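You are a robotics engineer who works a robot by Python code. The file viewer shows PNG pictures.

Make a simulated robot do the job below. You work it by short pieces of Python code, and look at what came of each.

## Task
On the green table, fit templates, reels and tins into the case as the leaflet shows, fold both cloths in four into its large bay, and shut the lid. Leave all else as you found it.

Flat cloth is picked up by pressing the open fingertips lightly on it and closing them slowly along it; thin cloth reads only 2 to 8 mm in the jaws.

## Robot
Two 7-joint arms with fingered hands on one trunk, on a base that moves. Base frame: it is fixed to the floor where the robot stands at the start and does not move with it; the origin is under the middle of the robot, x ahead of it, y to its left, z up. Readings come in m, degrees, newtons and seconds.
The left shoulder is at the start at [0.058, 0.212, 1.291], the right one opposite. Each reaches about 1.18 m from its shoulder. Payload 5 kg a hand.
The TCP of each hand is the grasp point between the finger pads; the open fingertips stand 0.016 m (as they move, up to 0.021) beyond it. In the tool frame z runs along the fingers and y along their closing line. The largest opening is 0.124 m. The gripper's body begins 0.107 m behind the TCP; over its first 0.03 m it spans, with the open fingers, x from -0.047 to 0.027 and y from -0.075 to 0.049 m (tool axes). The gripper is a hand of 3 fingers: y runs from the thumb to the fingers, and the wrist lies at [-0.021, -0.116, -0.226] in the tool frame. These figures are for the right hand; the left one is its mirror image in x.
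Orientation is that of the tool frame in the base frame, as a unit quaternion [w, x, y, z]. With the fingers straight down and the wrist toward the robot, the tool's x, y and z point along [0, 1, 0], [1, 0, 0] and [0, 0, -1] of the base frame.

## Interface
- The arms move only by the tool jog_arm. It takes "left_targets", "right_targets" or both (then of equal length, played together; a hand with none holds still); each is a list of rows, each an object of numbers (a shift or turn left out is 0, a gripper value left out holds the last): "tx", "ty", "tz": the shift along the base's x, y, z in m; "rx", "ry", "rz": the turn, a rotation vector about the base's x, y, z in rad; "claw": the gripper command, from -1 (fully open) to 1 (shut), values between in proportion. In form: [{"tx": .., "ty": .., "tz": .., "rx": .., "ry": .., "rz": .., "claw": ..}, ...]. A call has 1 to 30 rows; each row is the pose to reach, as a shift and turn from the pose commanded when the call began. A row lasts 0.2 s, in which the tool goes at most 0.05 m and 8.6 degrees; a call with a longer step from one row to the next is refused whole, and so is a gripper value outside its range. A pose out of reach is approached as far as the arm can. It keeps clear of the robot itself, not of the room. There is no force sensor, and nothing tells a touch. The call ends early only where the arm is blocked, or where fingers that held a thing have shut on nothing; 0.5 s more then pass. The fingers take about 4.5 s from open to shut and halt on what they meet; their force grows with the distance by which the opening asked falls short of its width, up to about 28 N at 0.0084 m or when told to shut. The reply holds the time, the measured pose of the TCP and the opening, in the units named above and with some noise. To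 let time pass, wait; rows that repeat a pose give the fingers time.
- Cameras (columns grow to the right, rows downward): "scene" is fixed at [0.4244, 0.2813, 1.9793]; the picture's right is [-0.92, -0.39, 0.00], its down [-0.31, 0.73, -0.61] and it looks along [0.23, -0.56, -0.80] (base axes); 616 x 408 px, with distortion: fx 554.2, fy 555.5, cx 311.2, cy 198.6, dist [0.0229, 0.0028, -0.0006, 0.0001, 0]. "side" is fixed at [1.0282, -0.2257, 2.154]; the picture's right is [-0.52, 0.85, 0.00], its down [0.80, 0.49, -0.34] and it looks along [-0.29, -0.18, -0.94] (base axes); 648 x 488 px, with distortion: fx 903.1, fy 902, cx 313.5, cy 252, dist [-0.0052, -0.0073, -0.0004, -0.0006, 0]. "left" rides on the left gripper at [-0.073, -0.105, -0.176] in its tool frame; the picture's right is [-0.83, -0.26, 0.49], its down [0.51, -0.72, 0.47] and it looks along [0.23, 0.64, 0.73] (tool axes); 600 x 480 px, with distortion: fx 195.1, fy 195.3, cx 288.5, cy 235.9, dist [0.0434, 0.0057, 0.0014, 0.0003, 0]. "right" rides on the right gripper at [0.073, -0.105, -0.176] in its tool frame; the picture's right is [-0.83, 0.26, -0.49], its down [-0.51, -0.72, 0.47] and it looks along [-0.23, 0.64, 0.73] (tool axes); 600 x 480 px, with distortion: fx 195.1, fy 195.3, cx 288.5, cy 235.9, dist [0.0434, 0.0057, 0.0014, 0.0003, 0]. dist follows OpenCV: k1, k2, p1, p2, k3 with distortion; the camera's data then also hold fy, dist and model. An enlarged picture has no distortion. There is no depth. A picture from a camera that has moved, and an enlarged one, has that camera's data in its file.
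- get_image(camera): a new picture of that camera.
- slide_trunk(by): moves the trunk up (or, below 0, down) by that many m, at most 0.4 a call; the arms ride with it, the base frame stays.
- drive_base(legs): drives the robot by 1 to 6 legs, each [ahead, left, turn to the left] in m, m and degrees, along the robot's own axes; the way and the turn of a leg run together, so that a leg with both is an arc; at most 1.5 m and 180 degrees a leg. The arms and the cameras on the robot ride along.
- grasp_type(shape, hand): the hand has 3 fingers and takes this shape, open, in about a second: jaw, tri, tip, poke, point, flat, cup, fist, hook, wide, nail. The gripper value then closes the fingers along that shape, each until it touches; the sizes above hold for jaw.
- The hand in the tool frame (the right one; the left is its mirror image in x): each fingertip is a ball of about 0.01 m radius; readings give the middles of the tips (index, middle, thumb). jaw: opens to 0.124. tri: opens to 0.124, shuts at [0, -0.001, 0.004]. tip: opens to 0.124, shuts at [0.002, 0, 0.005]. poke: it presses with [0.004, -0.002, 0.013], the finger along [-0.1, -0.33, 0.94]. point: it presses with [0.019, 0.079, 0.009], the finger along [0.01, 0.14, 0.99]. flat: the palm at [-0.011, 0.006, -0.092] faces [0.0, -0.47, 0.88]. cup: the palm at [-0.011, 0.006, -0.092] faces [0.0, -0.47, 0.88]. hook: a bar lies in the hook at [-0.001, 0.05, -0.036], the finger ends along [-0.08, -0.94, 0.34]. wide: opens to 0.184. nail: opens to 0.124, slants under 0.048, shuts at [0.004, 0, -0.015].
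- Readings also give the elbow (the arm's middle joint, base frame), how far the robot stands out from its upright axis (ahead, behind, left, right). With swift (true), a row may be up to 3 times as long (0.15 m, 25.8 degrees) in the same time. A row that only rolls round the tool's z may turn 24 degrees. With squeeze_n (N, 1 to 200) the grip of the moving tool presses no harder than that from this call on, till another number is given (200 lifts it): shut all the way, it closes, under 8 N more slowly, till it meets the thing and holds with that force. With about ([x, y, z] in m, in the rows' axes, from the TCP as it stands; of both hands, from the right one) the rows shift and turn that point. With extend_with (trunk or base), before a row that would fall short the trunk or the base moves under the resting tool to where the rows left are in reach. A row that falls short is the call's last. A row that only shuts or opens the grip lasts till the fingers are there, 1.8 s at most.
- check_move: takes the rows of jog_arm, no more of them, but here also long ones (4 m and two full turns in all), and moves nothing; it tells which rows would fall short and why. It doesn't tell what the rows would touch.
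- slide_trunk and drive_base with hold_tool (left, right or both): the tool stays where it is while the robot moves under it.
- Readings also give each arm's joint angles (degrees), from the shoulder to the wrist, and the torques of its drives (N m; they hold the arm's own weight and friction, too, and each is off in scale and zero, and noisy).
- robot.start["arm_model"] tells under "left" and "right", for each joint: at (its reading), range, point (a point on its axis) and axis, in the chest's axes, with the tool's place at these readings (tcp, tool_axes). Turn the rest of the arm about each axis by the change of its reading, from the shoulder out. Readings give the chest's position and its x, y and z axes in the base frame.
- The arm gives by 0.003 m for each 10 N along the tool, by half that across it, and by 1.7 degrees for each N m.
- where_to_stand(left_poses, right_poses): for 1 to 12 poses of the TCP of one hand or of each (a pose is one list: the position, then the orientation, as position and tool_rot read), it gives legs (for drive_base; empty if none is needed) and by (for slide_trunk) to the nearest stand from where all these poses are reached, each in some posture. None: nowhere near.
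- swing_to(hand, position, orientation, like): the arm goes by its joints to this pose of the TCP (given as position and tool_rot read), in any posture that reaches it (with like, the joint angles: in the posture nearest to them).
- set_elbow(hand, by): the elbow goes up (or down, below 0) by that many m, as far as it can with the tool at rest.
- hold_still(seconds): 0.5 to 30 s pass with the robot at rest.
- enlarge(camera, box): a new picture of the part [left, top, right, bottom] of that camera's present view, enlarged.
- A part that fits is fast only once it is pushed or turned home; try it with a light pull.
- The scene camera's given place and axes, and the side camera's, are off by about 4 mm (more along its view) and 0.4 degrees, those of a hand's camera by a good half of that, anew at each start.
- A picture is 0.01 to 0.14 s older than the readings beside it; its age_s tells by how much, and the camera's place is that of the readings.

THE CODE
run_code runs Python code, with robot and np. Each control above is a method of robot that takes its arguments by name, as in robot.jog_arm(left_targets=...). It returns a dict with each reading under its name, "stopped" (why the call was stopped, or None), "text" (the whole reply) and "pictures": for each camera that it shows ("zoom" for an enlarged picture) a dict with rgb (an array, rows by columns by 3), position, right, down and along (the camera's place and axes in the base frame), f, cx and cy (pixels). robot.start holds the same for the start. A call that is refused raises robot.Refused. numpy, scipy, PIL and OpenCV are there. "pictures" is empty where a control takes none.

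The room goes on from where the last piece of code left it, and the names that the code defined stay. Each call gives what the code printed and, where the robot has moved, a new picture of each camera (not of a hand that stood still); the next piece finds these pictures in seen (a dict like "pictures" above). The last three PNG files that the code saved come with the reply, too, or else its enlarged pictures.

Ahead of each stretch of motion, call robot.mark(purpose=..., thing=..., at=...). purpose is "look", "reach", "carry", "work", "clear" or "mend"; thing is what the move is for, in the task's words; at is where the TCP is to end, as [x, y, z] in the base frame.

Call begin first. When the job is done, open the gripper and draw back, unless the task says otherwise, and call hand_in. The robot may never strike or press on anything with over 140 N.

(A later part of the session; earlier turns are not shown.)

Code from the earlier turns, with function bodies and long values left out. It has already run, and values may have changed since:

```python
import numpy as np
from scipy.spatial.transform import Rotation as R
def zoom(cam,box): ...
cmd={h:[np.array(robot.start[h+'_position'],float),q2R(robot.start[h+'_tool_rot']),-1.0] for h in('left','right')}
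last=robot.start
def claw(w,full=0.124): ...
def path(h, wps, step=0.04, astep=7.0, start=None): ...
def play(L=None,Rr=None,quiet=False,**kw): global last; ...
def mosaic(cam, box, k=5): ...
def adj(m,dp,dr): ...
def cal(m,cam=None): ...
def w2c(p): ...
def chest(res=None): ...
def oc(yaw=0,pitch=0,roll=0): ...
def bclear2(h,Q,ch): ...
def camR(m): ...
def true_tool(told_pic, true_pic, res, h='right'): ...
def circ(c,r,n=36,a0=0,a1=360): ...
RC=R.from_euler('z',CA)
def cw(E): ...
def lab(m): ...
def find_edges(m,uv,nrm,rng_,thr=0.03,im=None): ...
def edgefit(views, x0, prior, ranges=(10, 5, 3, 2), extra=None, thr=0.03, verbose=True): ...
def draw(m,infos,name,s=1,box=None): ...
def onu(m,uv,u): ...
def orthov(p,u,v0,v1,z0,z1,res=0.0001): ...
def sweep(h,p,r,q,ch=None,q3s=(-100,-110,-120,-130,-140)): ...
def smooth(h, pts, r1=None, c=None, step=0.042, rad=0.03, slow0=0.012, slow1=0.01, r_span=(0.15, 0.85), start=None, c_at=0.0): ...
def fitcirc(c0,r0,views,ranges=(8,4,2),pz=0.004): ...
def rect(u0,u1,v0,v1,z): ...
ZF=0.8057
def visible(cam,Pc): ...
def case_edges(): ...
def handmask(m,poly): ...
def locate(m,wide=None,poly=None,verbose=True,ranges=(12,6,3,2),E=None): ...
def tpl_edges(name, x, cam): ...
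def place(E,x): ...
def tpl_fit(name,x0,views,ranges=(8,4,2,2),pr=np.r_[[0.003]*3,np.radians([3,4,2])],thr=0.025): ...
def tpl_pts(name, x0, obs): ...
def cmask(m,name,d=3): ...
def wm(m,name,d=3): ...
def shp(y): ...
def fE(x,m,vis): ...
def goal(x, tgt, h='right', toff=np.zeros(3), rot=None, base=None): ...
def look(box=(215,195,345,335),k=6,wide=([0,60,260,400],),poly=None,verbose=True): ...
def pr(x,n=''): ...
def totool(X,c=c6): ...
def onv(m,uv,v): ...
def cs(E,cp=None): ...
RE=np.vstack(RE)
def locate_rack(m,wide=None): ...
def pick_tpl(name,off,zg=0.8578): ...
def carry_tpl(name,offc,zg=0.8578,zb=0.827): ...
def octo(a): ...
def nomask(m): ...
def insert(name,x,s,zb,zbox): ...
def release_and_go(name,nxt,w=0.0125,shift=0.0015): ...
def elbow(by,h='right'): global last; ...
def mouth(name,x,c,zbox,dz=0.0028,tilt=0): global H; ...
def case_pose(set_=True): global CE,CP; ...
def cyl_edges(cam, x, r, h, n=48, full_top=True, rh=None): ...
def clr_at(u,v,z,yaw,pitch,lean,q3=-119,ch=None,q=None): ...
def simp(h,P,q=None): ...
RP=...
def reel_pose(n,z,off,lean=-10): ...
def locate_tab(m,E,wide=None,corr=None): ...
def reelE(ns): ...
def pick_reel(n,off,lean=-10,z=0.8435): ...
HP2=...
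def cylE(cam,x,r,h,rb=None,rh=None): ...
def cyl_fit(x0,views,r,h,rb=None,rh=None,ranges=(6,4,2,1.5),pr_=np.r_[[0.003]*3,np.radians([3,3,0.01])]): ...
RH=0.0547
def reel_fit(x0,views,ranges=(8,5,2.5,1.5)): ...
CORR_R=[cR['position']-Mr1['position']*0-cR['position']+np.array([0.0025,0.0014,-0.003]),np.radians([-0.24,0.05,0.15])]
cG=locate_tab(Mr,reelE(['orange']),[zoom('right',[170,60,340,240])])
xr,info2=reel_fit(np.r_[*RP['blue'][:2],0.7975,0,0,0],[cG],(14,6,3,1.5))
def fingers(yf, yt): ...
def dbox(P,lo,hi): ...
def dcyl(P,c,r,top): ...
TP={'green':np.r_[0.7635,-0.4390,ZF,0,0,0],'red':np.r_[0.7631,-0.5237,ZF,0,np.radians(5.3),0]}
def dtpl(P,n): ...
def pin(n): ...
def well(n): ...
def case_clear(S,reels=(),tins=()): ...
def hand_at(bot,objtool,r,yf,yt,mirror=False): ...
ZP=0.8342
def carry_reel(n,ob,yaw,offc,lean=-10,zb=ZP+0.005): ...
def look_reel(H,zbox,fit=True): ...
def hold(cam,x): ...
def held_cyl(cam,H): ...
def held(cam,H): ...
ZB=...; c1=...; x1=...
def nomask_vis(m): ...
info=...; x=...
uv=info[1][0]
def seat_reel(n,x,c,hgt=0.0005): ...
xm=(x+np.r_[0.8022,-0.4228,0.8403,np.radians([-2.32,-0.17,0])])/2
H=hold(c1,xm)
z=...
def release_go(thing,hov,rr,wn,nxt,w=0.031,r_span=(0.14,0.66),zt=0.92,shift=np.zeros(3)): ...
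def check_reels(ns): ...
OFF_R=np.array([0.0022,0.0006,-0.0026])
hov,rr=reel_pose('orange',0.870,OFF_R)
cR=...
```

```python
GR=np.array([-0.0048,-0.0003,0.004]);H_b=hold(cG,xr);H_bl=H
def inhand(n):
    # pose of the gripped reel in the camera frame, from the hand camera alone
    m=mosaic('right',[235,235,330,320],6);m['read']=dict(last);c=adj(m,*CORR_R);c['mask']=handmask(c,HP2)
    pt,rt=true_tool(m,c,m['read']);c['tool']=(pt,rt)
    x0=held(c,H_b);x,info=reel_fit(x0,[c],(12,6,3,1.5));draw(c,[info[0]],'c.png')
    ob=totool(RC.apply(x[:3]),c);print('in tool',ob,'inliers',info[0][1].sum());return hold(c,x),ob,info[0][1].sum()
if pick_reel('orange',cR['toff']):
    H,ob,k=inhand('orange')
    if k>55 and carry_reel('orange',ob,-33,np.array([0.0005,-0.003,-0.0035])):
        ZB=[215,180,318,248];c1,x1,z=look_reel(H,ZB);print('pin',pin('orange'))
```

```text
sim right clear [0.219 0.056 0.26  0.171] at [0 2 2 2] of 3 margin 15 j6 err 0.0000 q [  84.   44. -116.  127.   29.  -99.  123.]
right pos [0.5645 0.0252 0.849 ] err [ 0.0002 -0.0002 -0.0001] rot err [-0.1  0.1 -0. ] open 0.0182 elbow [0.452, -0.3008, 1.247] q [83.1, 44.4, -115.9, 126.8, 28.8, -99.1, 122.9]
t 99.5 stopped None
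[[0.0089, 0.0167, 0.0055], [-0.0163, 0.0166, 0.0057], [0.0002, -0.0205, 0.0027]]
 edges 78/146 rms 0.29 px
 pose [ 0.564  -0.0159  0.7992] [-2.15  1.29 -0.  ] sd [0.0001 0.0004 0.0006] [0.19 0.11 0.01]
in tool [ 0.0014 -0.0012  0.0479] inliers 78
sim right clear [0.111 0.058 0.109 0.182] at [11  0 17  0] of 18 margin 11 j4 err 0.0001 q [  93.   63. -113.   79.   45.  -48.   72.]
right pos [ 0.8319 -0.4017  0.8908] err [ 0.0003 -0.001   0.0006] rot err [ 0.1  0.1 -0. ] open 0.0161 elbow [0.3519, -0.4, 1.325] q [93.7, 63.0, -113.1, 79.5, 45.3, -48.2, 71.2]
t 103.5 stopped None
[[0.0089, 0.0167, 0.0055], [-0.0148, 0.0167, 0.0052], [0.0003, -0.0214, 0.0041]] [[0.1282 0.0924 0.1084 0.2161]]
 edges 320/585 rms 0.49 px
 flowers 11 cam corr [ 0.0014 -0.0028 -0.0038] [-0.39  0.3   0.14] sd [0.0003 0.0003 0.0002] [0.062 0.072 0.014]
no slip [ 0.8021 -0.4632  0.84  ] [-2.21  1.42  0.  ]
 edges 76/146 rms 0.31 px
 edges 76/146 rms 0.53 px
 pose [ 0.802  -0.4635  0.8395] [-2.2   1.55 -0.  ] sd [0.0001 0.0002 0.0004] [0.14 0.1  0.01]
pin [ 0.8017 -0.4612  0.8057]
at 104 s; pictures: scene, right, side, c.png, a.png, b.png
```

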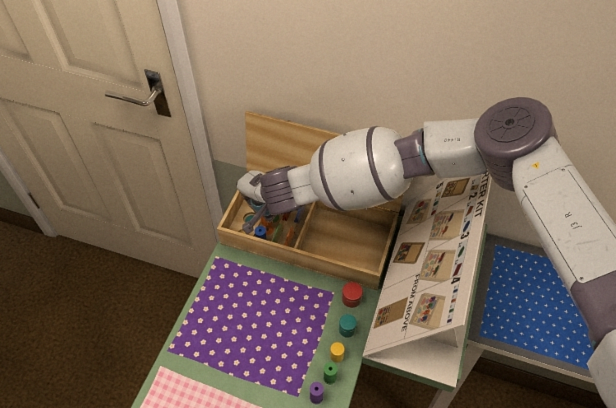

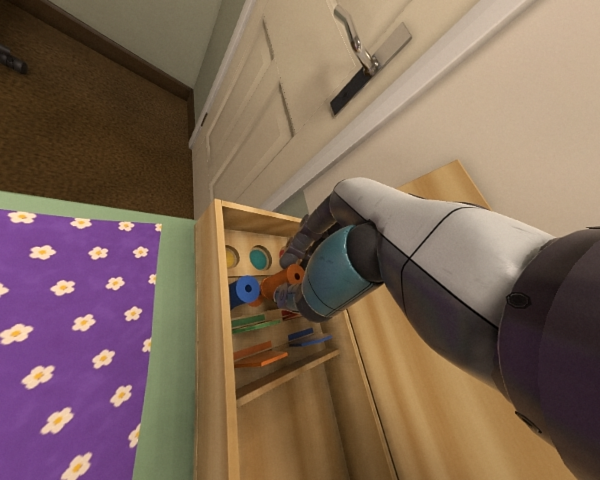

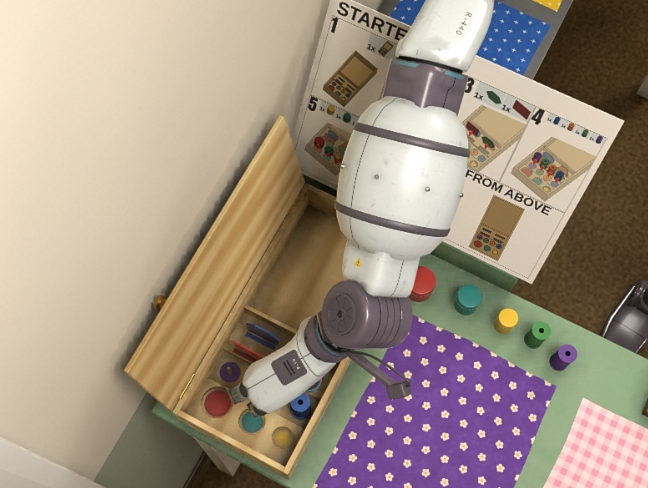

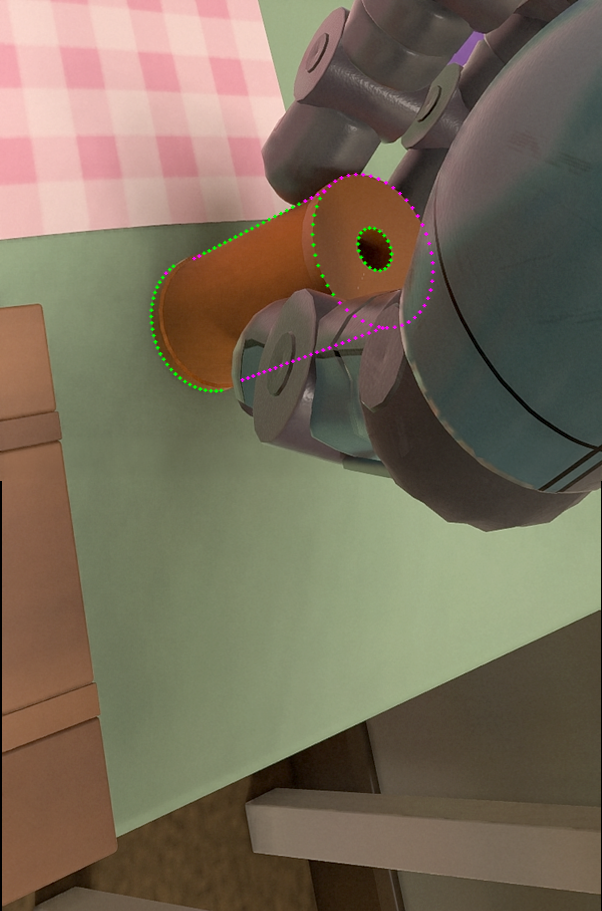

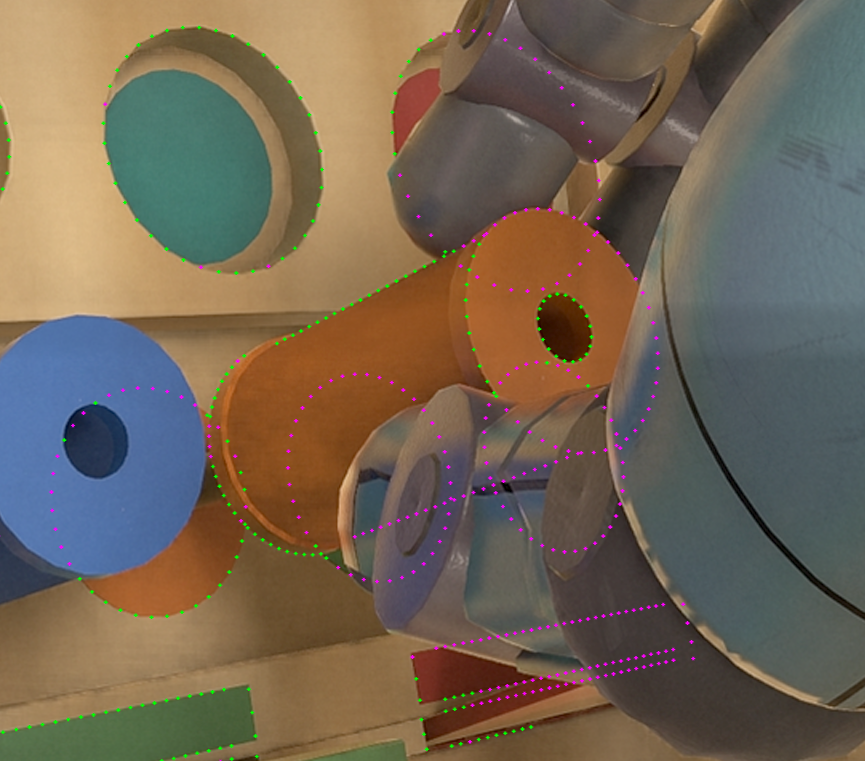

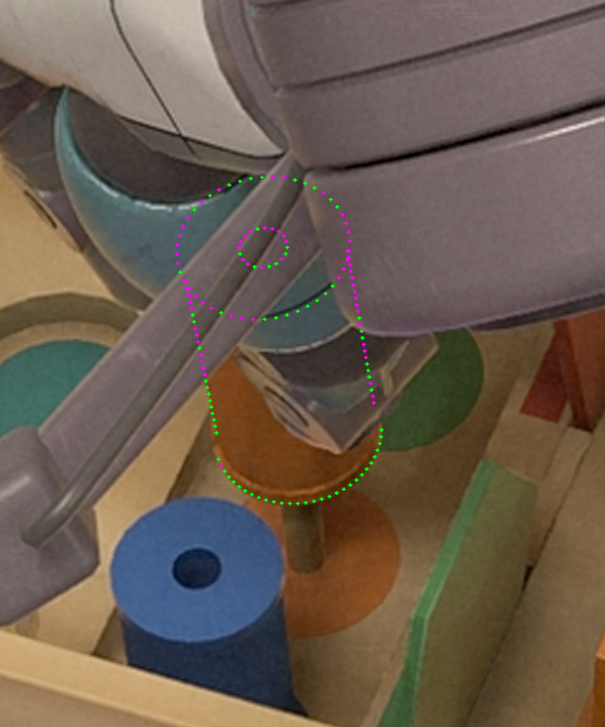

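```python
def room(n,x,c,others,yf=0.025,yt=-0.028):
    ob=totool(RC.apply(x[:3]),c);r=RC*R.from_rotvec(x[3:6]).inv()*RC.inv()*c['tool'][1]
    out=[(h,*case_clear(hand_at(pin(n)+[0,0,h],ob,r,yf,yt),others)) for h in(0,0.003,0.006,0.009,0.012,0.015,0.018,0.021)]
    print(' | '.join('%.0f: %.1f %s'%(h*1e3,d*1e3,k) for h,d,k in out));return out
o=room('orange',x1,c1,('blue',));H=hold(c1,x1)
if o[0][1]>-0.001 and seat_reel('orange',x1,c1):
    c2,x2,z=look_reel(H,ZB)
```

```text
0: 1.2 t_green | 3: 1.8 t_green | 6: 2.9 t_green | 9: 3.4 t_green | 12: 4.6 t_green | 15: 5.1 t_green | 18: 6.1 t_green | 21: 7.5 t_green
right pos [ 0.83   -0.4016  0.8795] err [-0.0002 -0.0008  0.0005] rot err [-0.2 -0.1  0.1] open 0.0161 elbow [0.3478, -0.4021, 1.323] q [93.2, 63.4, -114.1, 79.2, 44.9, -44.8, 73.5]
t 104.8 stopped None
right pos [ 0.8299 -0.4015  0.8579] err [-0.0003 -0.0007  0.0004] rot err [-0.2  0.1 -0. ] open 0.0161 elbow [0.3539, -0.3981, 1.3121] q [91.0, 62.4, -113.7, 77.6, 43.8, -43.5, 74.8]
t 106.0 stopped None
 edges 249/601 rms 0.44 px
 flowers 10 cam corr [ 0.0014 -0.0029 -0.0037] [-0.38  0.3   0.15] sd [0.0003 0.0002 0.0002] [0.06  0.07  0.014]
no slip [ 0.8015 -0.4617  0.8064] [-0.32 -0.07  0.  ]
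 edges 58/146 rms 0.34 px
 edges 61/146 rms 0.60 px
 pose [ 0.8017 -0.4616  0.8065] [-0.79 -0.24  0.  ] sd [0.0001 0.0003 0.0004] [0.19 0.11 0.01]
at 106 s; pictures: scene, right, side, a.png, b.png
```

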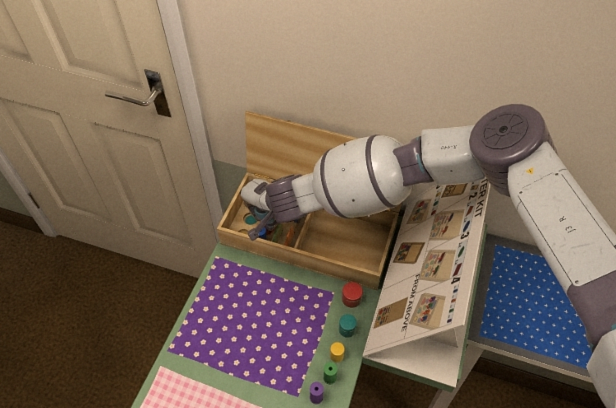

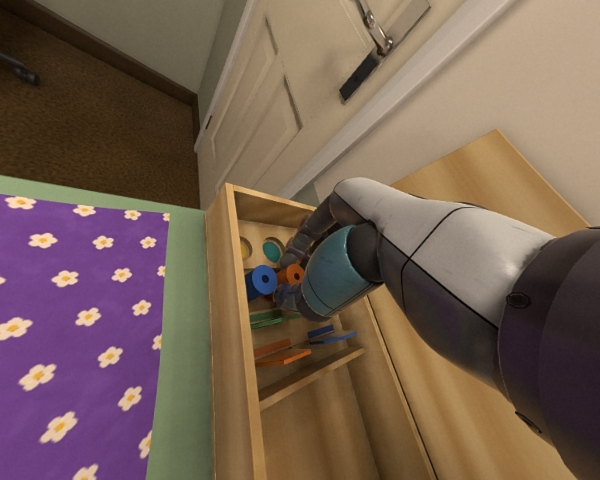

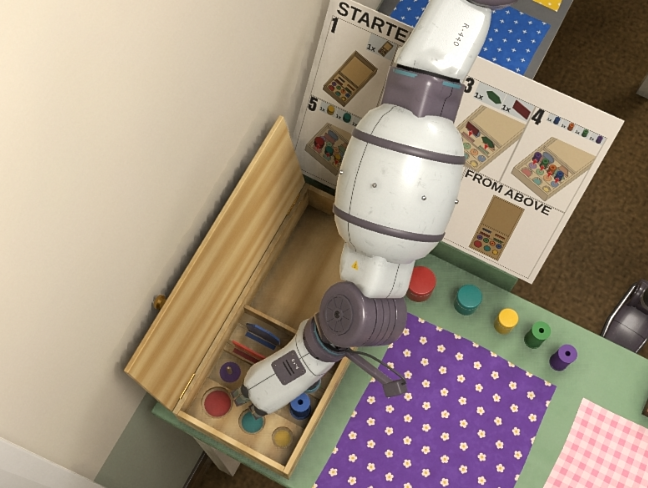

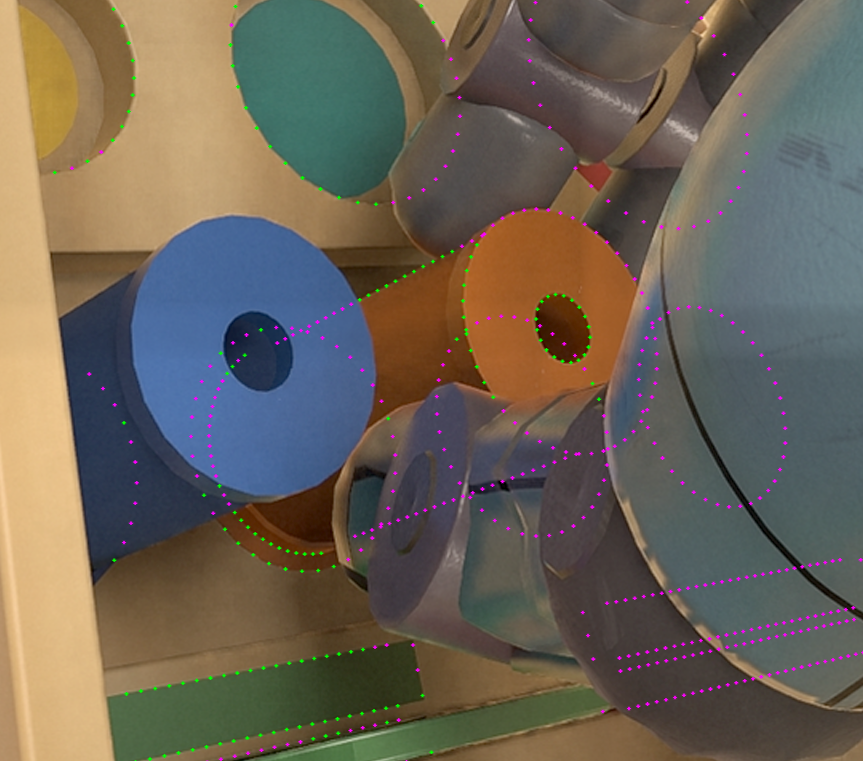

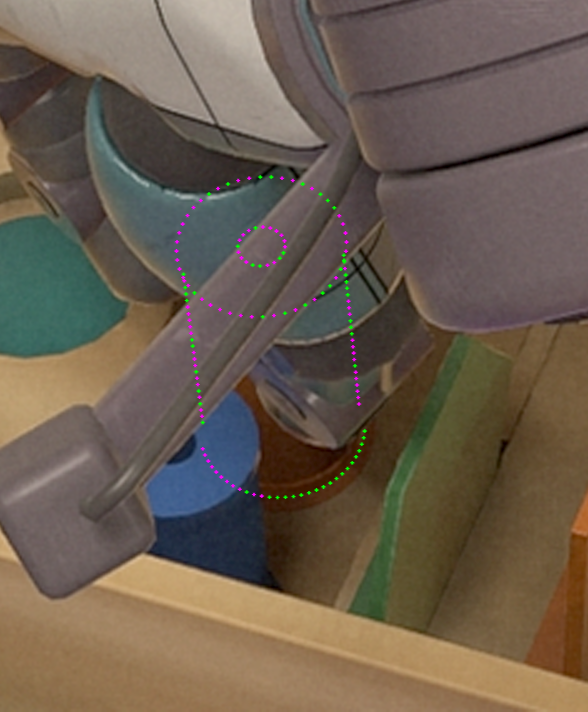

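```python
def table_clear(S,items):
    P=S[:,:3];m={}
    for n,(u,v,r,top) in items.items(): m[n]=(dcyl(P,(u,v),r,top)-S[:,3]).min()
    return {k:round(float(v)*1e3,1) for k,v in m.items()}
its={'purple':(0.5512,-0.1061,0.014,0.8522),'yellow':(0.5372,-0.2049,0.0145,0.8375)}
for yaw in(-55,-62,-68,-75):
    for w in(0.036,0.042):
        S=hand_at(np.array([0.5369,-0.1544,0.8445]),GR,oc(yaw,-2,-10),w/2+0.01,-w/2-0.012);print(yaw,w,table_clear(S,its),clr_at(0.5369,-0.1544,0.8445,yaw,-2,-10,q3=-114)[1].round(3))
```

```text
-55 0.036 {'purple': 8.8, 'yellow': 1.8} [0.144 0.016 0.248 0.172]
-55 0.042 {'purple': 9.1, 'yellow': 1.0} [0.144 0.016 0.248 0.172]
-62 0.036 {'purple': 4.7, 'yellow': 1.1} [0.15  0.027 0.247 0.172]
-62 0.042 {'purple': 4.7, 'yellow': 0.2} [0.15  0.027 0.247 0.172]
-68 0.036 {'purple': 1.4, 'yellow': 1.0} [0.155 0.035 0.247 0.172]
-68 0.042 {'purple': 1.0, 'yellow': 0.0} [0.155 0.035 0.247 0.172]
-75 0.036 {'purple': -2.1, 'yellow': 1.5} [0.161 0.044 0.248 0.172]
-75 0.042 {'purple': -3.0, 'yellow': 0.2} [0.161 0.044 0.248 0.172]
at 106 s; pictures: none, as the robot has not moved
```

```python
S=hand_at(np.array([0.5369,-0.1544,0.8452]),GR,oc(-58,-2,-14),0.029,-0.031);print(table_clear(S,its),clr_at(0.5369,-0.1544,0.8452,-58,-2,-14,q3=-114)[1].round(3))
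RP['green']=(0.5369,-0.1544,-58)
hov,rr=reel_pose('green',0.870,OFF_R,lean=-14)
if release_go('orange reel',hov,rr,0.038,'green reel',w=0.030,r_span=(0.14,0.6)):
    check_reels(['blue','orange'])
    Mr=mosaic('right',[190,190,380,370],5);Mr['read']=dict(last)
    cR=locate_tab(Mr,reelE(['green','purple']),[zoom('right',[60,30,330,260])]);draw(cR,[cR['inf']],'a.png',box=[0,100,800,700])
    ft=np.array(last['right_fingertips']);gp,rr=reel_pose('green',0.8452,cR['toff'],-14)
    S=hand_at(np.array([0.5369,-0.1544,0.8452]),GR,rr,ft[:2,1].mean(),ft[2,1]);print(table_clear(S,its))
```

```text
{'purple': 6.3, 'yellow': 2.5} [0.155 0.031 0.246 0.171]
sim right clear [0.11  0.043 0.101 0.195] at [ 4 14  0  0] of 15 margin 11 j6 err 0.0000 q [  87.   58. -115.  126.   40. -102.  129.]
right pos [ 0.8298 -0.4015  0.8579] err [-0.0004 -0.0007  0.0004] rot err [-0.2 -0.1 -0. ] open 0.029 elbow [0.3539, -0.3981, 1.3121] q [91.0, 62.4, -113.7, 77.5, 43.8, -43.5, 74.9]
t 107.3 stopped None
[[0.0092, 0.0246, 0.0048], [-0.016, 0.0247, 0.0051], [0.0017, -0.026, 0.0039]]
right pos [ 0.5484 -0.1179  0.8754] err [ 0.0004 -0.      0.0001] rot err [-0.  0. -0.] open 0.0353 elbow [0.3802, -0.376, 1.288] q [86.8, 57.8, -114.9, 126.2, 40.1, -102.1, 128.4]
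t 110.7 stopped None
[[0.1506 0.0426 0.2561 0.1967]]
 edges 619/644 rms 0.26 px
case shift [-0.0013  0.0003] turn 0.14
blue top [ 0.801  -0.4206  0.8599  0.0039] off pin [-0.0006  0.0004 -0.0005]
orange top [ 0.8017 -0.4619  0.8599  0.0039] off pin [-0.     -0.0007 -0.0005]
 edges 69/112 rms 0.24 px
 flowers 90 cam corr [ 0.0022  0.0002 -0.0031] [-0.2   0.14  0.16] sd [0.0001 0.0001 0.0001] [0.016 0.017 0.01 ]
tool off [ 0.0023 -0.0004 -0.0025] tips [[0.5632, -0.1731, 0.8671], [0.5439, -0.186, 0.8725], [0.5259, -0.1281, 0.8678]]
{'purple': 6.2, 'yellow': 2.6}
at 111 s; pictures: scene, right, side, b.png, a.png
```

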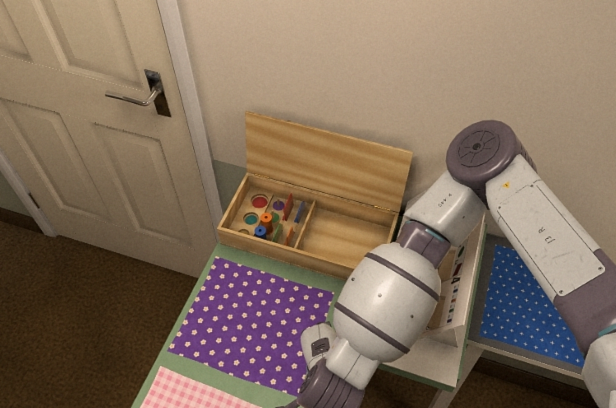

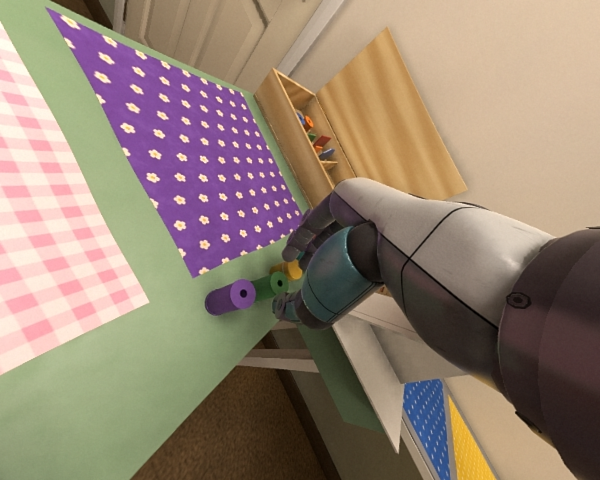

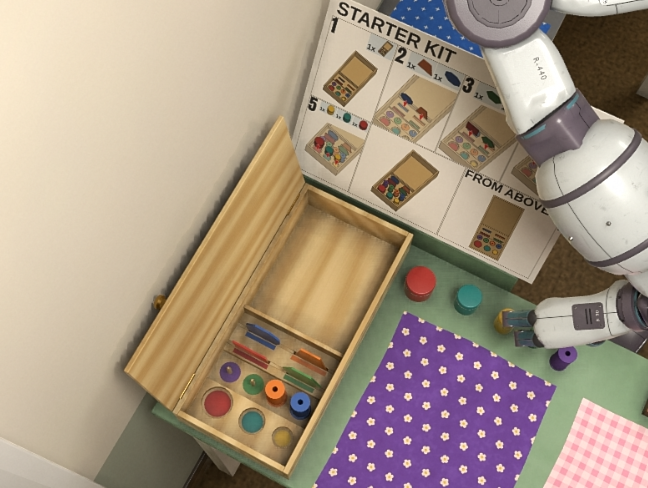

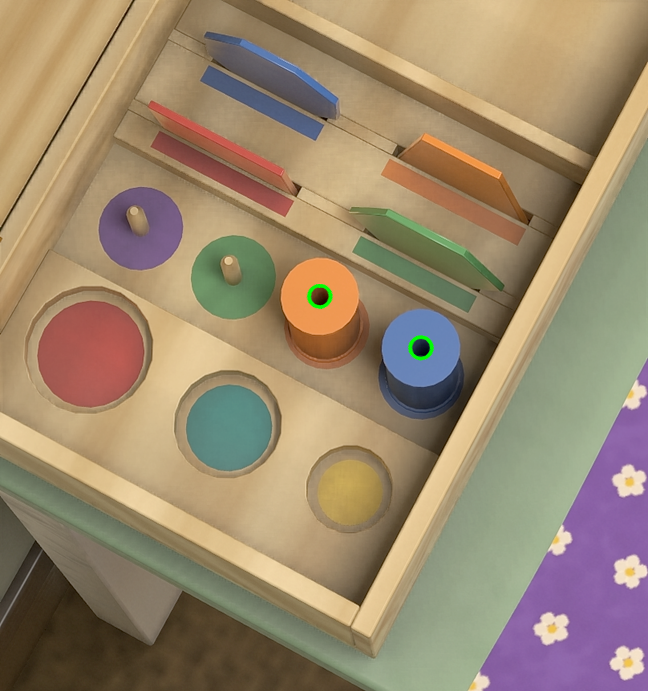

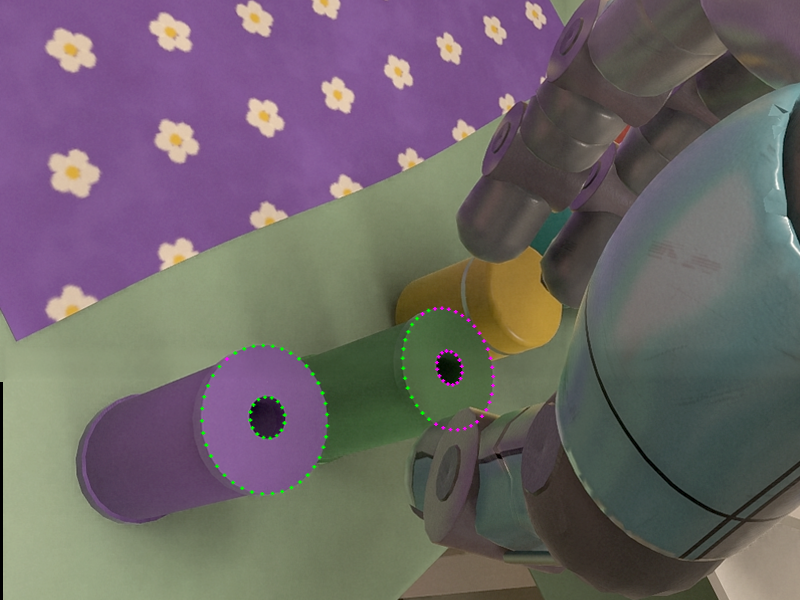

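```python
CORR_R=[np.array([0.0022,0.0002,-0.0031]),np.radians([-0.2,0.14,0.16])]
H_b=H
if pick_reel('green',cR['toff'],lean=-14,z=0.8448):
    H,ob,k=inhand('green')
    if k>45 and carry_reel('green',ob,-34,np.array([0.0008,-0.0035,-0.0036]),lean=-12):
        ZB=[220,170,323,238];c1,x1,z=look_reel(H,ZB);print('pin',pin('green'));o=room('green',x1,c1,('blue','orange'),yt=-0.0265)
```

```text
sim right clear [0.152 0.034 0.25  0.173] at [0 2 2 2] of 3 margin 13 j6 err 0.0001 q [  85.   57. -116.  124.   38. -100.  130.]
right pos [ 0.5474 -0.1166  0.8503] err [-0.0005  0.0003  0.0003] rot err [-0.  0. -0.] open 0.014 elbow [0.3861, -0.3699, 1.2781] q [85.4, 56.4, -116.4, 124.3, 38.7, -100.4, 129.8]
t 113.1 stopped None
[[0.008, 0.0166, 0.0057], [-0.0154, 0.0159, 0.0052], [-0.0017, -0.022, 0.0044]]
 edges 63/146 rms 0.53 px
 pose [ 0.5343 -0.1586  0.7972] [-3.31  1.66 -0.  ] sd [0.0001 0.0006 0.0007] [0.27 0.15 0.01]
in tool [0.003  0.0006 0.0515] inliers 63
sim right clear [0.106 0.039 0.075 0.185] at [10  0 15  0] of 16 margin 10 j6 err 0.0001 q [  94.   63. -114.   76.   47.  -47.   68.]
right pos [ 0.8324 -0.4393  0.8944] err [-0.0004 -0.0005  0.0006] rot err [-0.2  0.1  0. ] open 0.0133 elbow [0.3522, -0.4001, 1.3249] q [93.5, 63.0, -113.2, 75.6, 46.7, -47.8, 67.7]
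t 116.7 stopped None
[[0.0096, 0.016, 0.0059], [-0.0147, 0.0161, 0.0056], [-0.0013, -0.0213, 0.0043]] [[0.1158 0.0934 0.0738 0.2178]]
 edges 297/612 rms 0.46 px
 flowers 5 cam corr [ 0.001  -0.0025 -0.004 ] [-0.45  0.27  0.14] sd [0.0003 0.0003 0.0002] [0.064 0.067 0.017]
no slip [ 0.8015 -0.5022  0.8406] [-2.37 -0.71  0.  ]
 edges 55/146 rms 0.57 px
 edges 71/146 rms 0.55 px
 pose [ 0.801  -0.5041  0.8389] [-3.11  1.18 -0.  ] sd [0.0001 0.0003 0.0004] [0.18 0.13 0.01]
pin [ 0.8018 -0.5015  0.8057]
0: 3.9 r_orange | 3: 4.4 r_orange | 6: 4.5 r_orange | 9: 5.0 r_orange | 12: 6.0 r_orange | 15: 7.5 r_orange | 18: 9.3 r_orange | 21: 11.4 r_orange
at 117 s; pictures: scene, right, side, c.png, a.png, b.png
```

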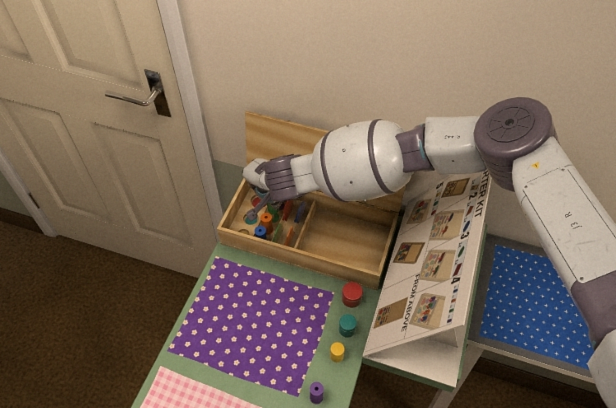

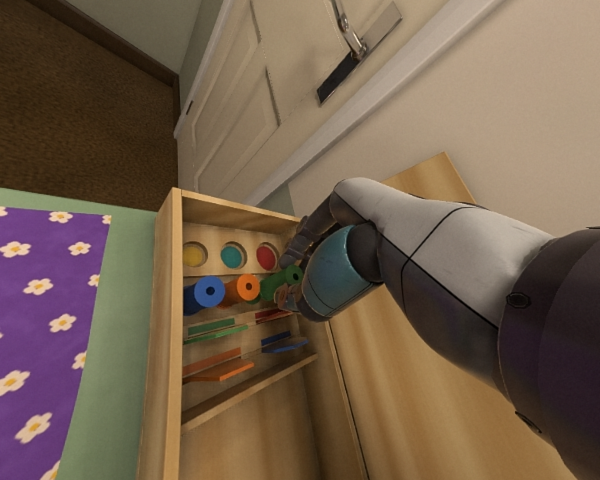

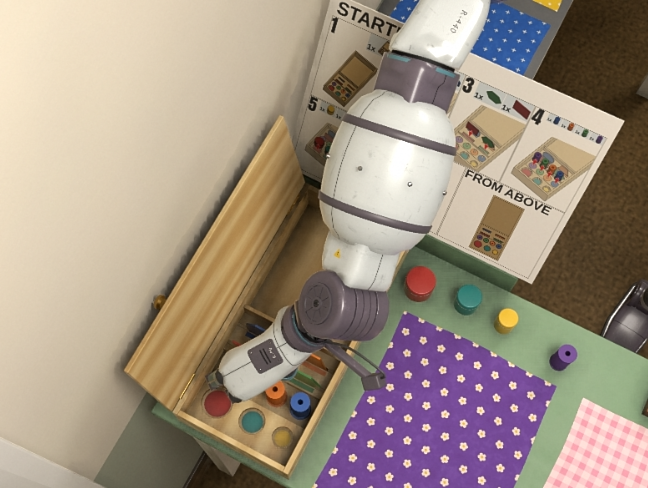

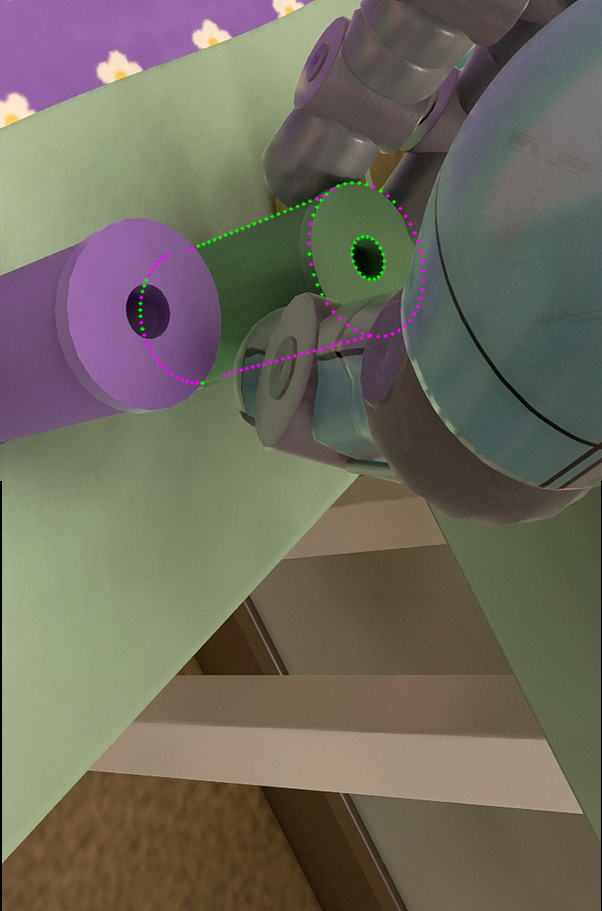

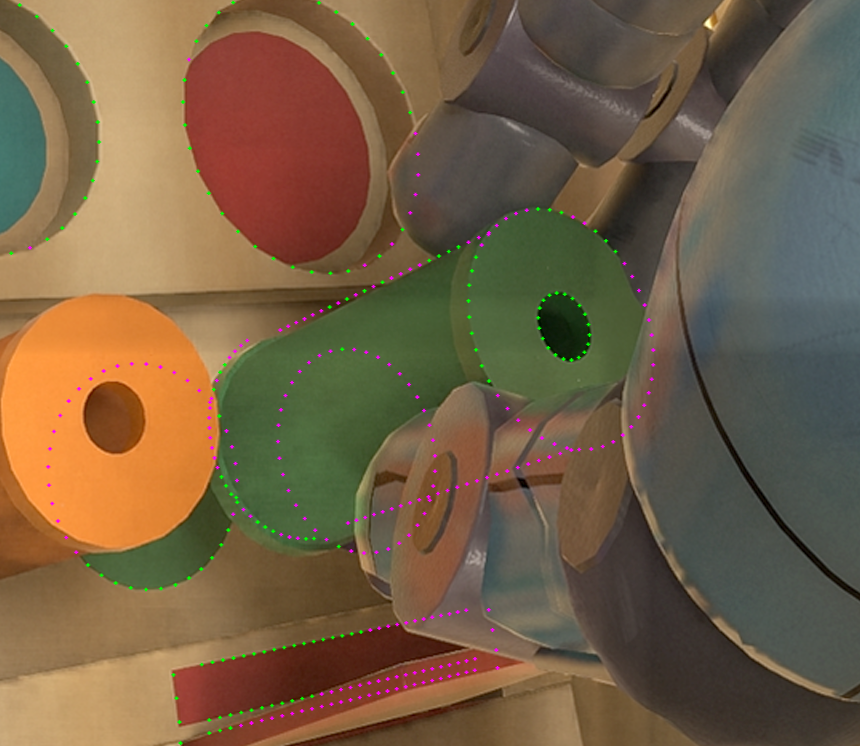

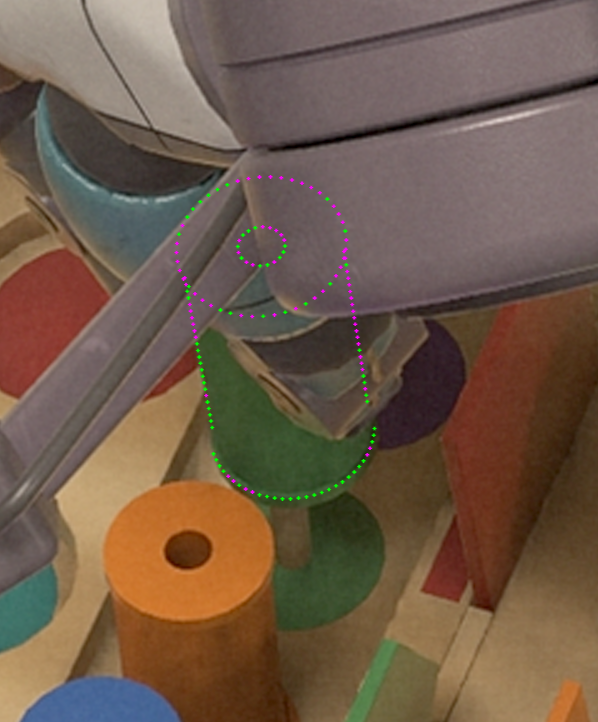

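```python
import io,contextlib
def multi(fitf,x0,views,h,tilts=(-2.5,0,2.5),ranges=(5,3,2,1.5)):
    best=None;top=x0[:3]+R.from_rotvec(x0[3:]).apply([0,0,h])
    for a in tilts:
        for b in tilts:
            rv=x0[3:]+np.radians([a,b,0]);xs=np.r_[top-R.from_rotvec(rv).apply([0,0,h]),rv]
            with contextlib.redirect_stdout(io.StringIO()): x,info=fitf(xs,views,ranges)
            k=info[0][1].sum()+0.5*sum(i[1].sum() for i in info[1:])
            if best is None or k>best[0]: best=(k,x,info)
    pr(best[1],'best of starts, inliers %s'%[int(i[1].sum()) for i in best[2]]);return best[1],best[2]
xh,info=multi(reel_fit,x1,[c1],RH)
x1,info=multi(reel_fit,xh,[c1,wm(z,'green',4)],RH,tilts=(-1,0,1))
uv=info[0][0];draw(c1,[info[0]],'a.png',s=3,box=[*(uv.min(0)-20),*(uv.max(0)+20)]);uv=info[1][0];draw(z,[info[1]],'b.png',s=4,box=[*(uv.min(0)-30),*(uv.max(0)+50)])
```

```text
best of starts, inliers [78] [ 0.7988 -0.5004  0.8416] [-2.17  2.94 -0.  ]
best of starts, inliers [77, 38] [ 0.7988 -0.5004  0.8417] [-2.22  2.92 -0.  ]
at 117 s; pictures: a.png, b.png
```

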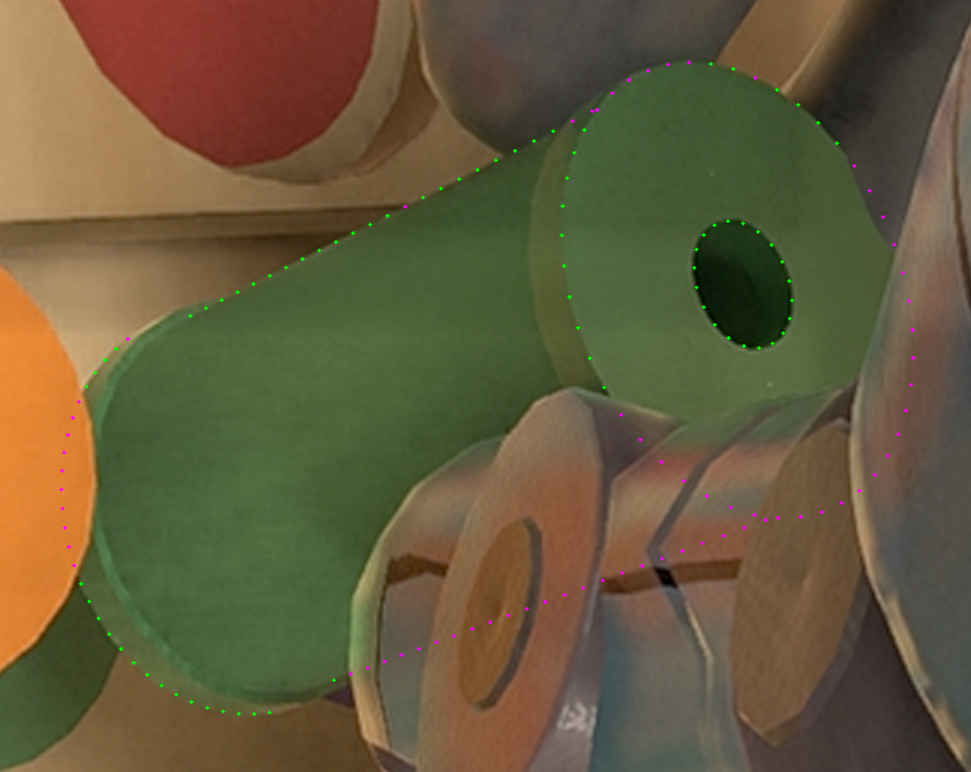

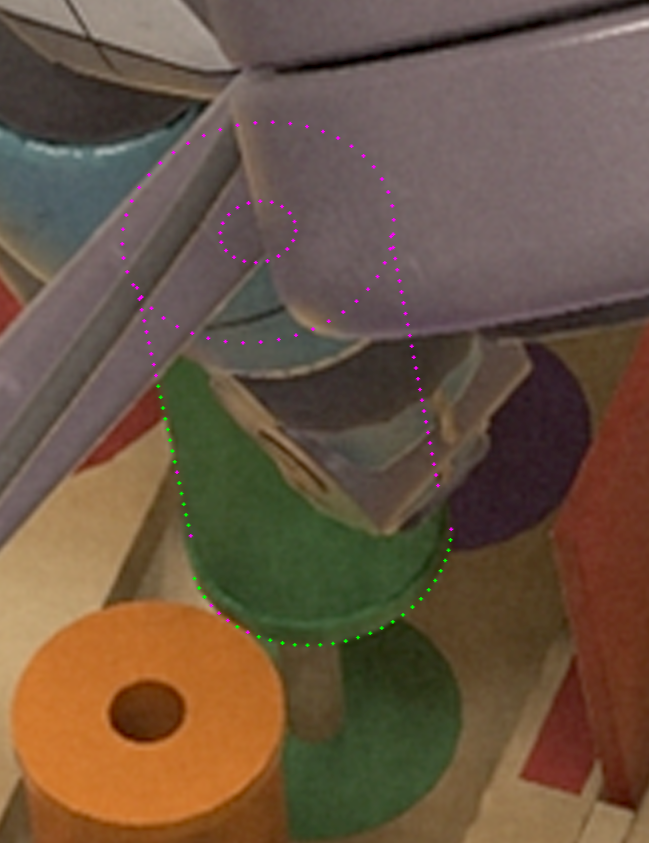

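```python
o=room('green',x1,c1,('blue','orange'),yt=-0.0265);H=hold(c1,x1)
if o[0][1]>-0.001 and seat_reel('green',x1,c1):
    c2,x2,z=look_reel(H,ZB)
```

```text
0: 4.8 r_orange | 3: 5.0 r_orange | 6: 5.4 r_orange | 9: 5.8 r_orange | 12: 6.1 r_orange | 15: 7.0 r_orange | 18: 8.2 r_orange | 21: 9.8 t_red
right pos [ 0.8333 -0.4421  0.8804] err [-0.     -0.0002 -0.0002] rot err [ 0.1  0.1 -0.1] open 0.0133 elbow [0.3449, -0.4031, 1.317] q [91.4, 63.7, -112.1, 74.8, 45.9, -43.3, 70.2]
t 117.9 stopped None
right pos [ 0.8334 -0.4415  0.8597] err [0.0001 0.0004 0.0006] rot err [ 0.1  0.1 -0.1] open 0.0133 elbow [0.3532, -0.397, 1.3111] q [90.1, 62.3, -113.6, 73.0, 45.0, -41.4, 72.3]
t 119.1 stopped None
 edges 294/639 rms 0.51 px
 flowers 5 cam corr [ 0.0011 -0.0026 -0.0042] [-0.46  0.26  0.16] sd [0.0002 0.0002 0.0001] [0.055 0.056 0.015]
no slip [ 0.8019 -0.5008  0.8063] [ 0.22 -0.07  0.  ]
 edges 64/146 rms 0.29 px
 edges 77/146 rms 0.69 px
 pose [ 0.8019 -0.5008  0.8064] [0.16 0.   0.  ] sd [0.0001 0.0002 0.0004] [0.17 0.12 0.01]
at 119 s; pictures: scene, right, side, a.png, b.png
```

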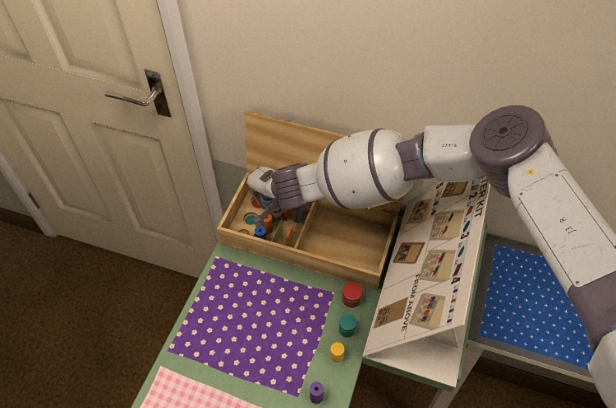

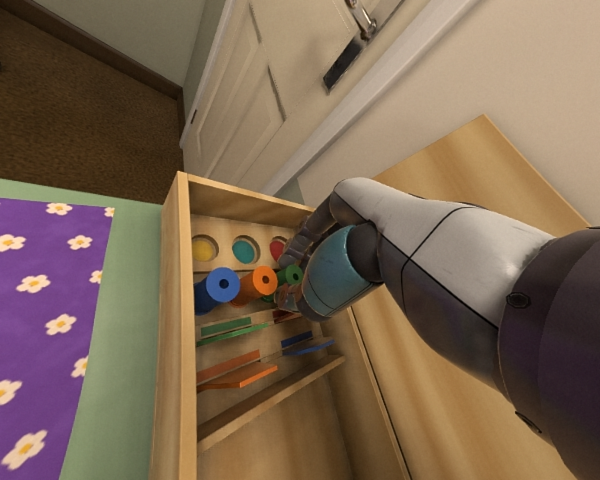

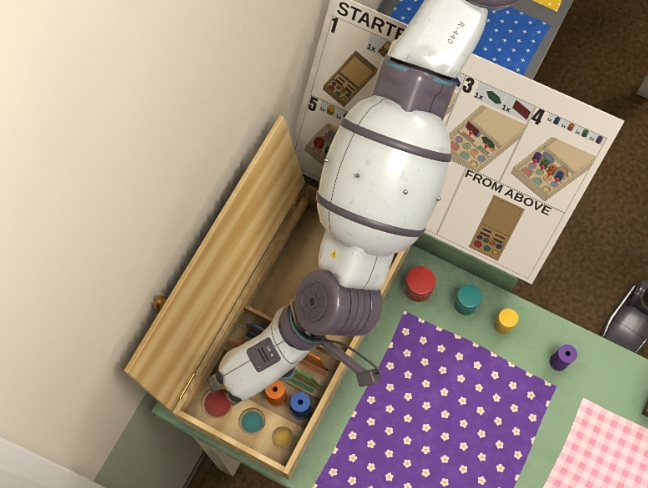

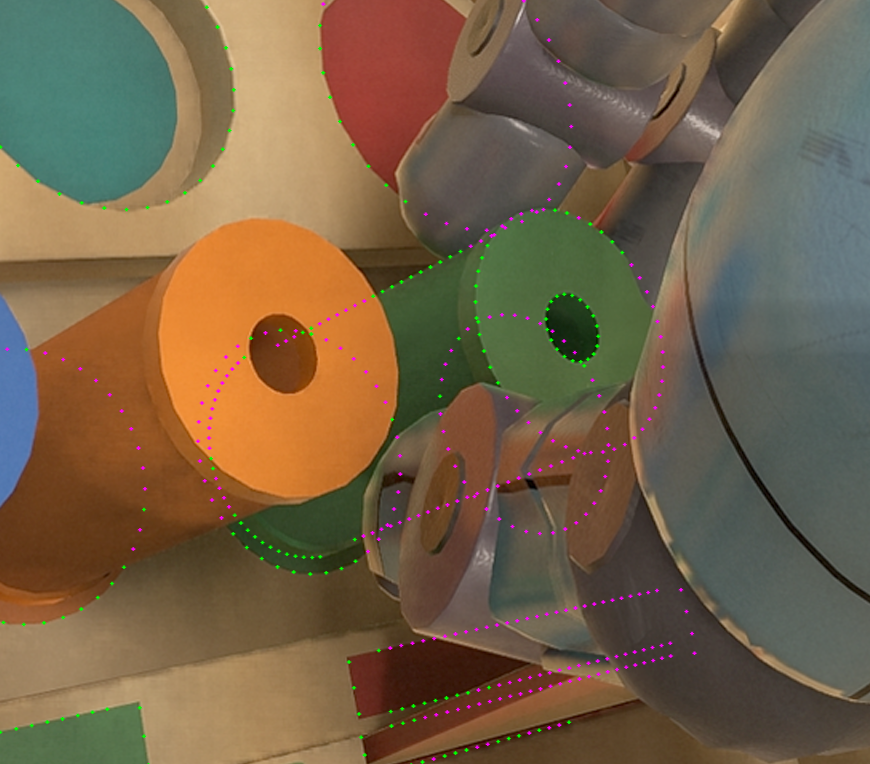

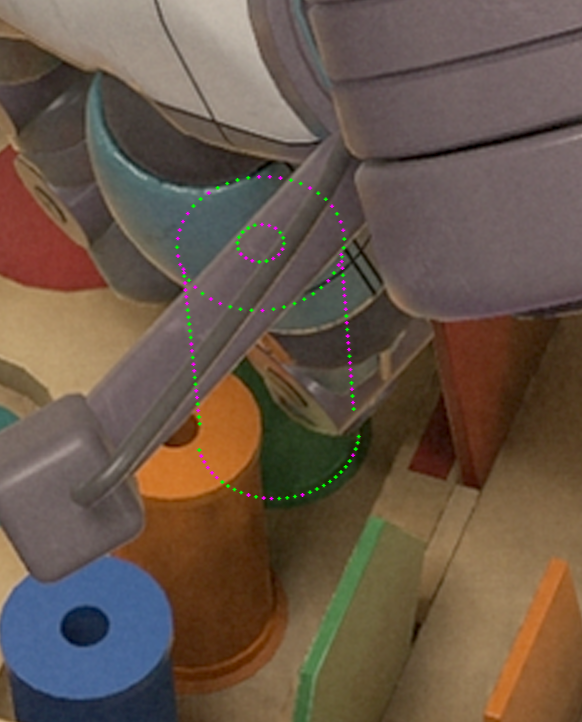

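```python
TPr=TP['red'].copy()
for tilt in(5.3,0):
  TP['red'][4]=np.radians(tilt)
  for lean in(-9,-13):
    s=''
    for yaw in(-15,-10,-5,0,5,10,20,30):
        r=oc(yaw,-4,lean);ob=GR+(RC.inv()*r).inv().apply([0,0,-(RH-0.0075)]);best=None;kk=''
        for hgt in np.arange(0,0.028,0.001):
            c,k=case_clear(hand_at(pin('purple')+[0,0,hgt],ob,r,0.025,-0.026),('blue','orange','green'))
            if c>0.0005: best=hgt;break
            kk=k
        o=clr_at(*pin('purple')[:2],ZF+0.047+(best or 0.02),yaw,-4,lean)
        s+=' | %d: %s (%.0f,%.0f)'%(yaw,'%.0f %s'%(best*1000,kk) if best is not None else 'no '+k,o[1][0]*1e3,o[1][2]*1e3)
    print(tilt,lean,s)
TP['red']=TPr
```

```text
5.3 -9  | -15: 20 right (73,29) | -10: 18 right (74,30) | -5: 19 t_red (75,31) | 0: 19 t_red (65,32) | 5: 19 t_red (53,33) | 10: 19 t_red (42,23) | 20: 19 t_red (19,5) | 30: 18 t_red (-3,-8)
5.3 -13  | -15: 20 right (80,36) | -10: 18 t_red (82,37) | -5: 19 t_red (83,39) | 0: 19 t_red (81,40) | 5: 19 t_red (69,41) | 10: 19 t_red (58,35) | 20: 19 t_red (34,16) | 30: 18 t_red (11,-2)
0 -9  | -15: 20 right (73,29) | -10: 18 right (74,30) | -5: 10 t_red (75,30) | 0: 11 t_red (65,31) | 5: 11 t_red (53,29) | 10: 12 t_red (42,19) | 20: 11 t_red (19,-0) | 30: 12 r_green (-3,-13)
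0 -13  | -15: 20 right (80,36) | -10: 18 right (82,37) | -5: 11 t_red (83,37) | 0: 11 t_red (81,39) | 5: 12 t_red (69,40) | 10: 12 t_red (58,33) | 20: 12 t_red (34,12) | 30: 12 r_green (11,-7)
at 119 s; pictures: none, as the robot has not moved
```

```python
RP['purple']=(0.5512,-0.1061,-55);OFF_R=np.array([0.0023,0.0,-0.0025])
hov,rr=reel_pose('purple',0.870,OFF_R,lean=-13)
if release_go('green reel',hov,rr,0.042,'purple reel',w=0.030,r_span=(0.14,0.6)):
    check_reels(['blue','orange','green'])
    Mr=mosaic('right',[190,190,380,370],5);Mr['read']=dict(last)
    cR=locate_tab(Mr,reelE(['purple']),[zoom('right',[100,30,350,260])]);draw(cR,[cR['inf']],'a.png',box=[0,100,800,700])
```

```text
sim right clear [0.109 0.056 0.063 0.194] at [ 1 15  0  0] of 16 margin 10 j6 err 0.0001 q [  86.   52. -114.  126.   40. -104.  130.]
right pos [ 0.8335 -0.4422  0.859 ] err [ 0.0002 -0.0003 -0.0001] rot err [ 0.1  0.1 -0.1] open 0.0322 elbow [0.3532, -0.397, 1.3111] q [90.0, 62.2, -113.5, 72.8, 45.1, -41.3, 72.2]
t 120.6 stopped None
[[0.0091, 0.0246, 0.0046], [-0.0154, 0.0247, 0.0054], [-0.0003, -0.0259, 0.0031]]
right pos [ 0.5583 -0.0682  0.8752] err [-0.0007 -0.0002 -0.0001] rot err [-0.1 -0.1 -0.1] open 0.0406 elbow [0.4131, -0.347, 1.2751] q [85.5, 52.3, -113.5, 125.9, 40.2, -104.0, 130.1]
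t 124.2 stopped None
[[0.1776 0.0549 0.2525 0.1953]]
 edges 608/644 rms 0.27 px
case shift [-0.0013  0.0003] turn 0.14
blue top [ 0.801  -0.4206  0.8599  0.0039] off pin [-0.0006  0.0004 -0.0005]
orange top [ 0.8017 -0.4619  0.8599  0.0039] off pin [-0.     -0.0007 -0.0005]
green top [ 0.802  -0.5024  0.86    0.0039] off pin [ 0.0002 -0.0009 -0.0004]
 edges 13/56 rms 0.21 px
 flowers 88 cam corr [ 0.0025  0.0007 -0.0035] [-0.25  0.08  0.15] sd [0.0001 0.0001 0.0001] [0.022 0.022 0.014]
tool off [ 0.0027 -0.     -0.0028] tips [[0.5794, -0.1253, 0.867], [0.561, -0.1383, 0.8723], [0.5369, -0.0768, 0.8681]]
at 124 s; pictures: scene, right, side, b.png, a.png
```

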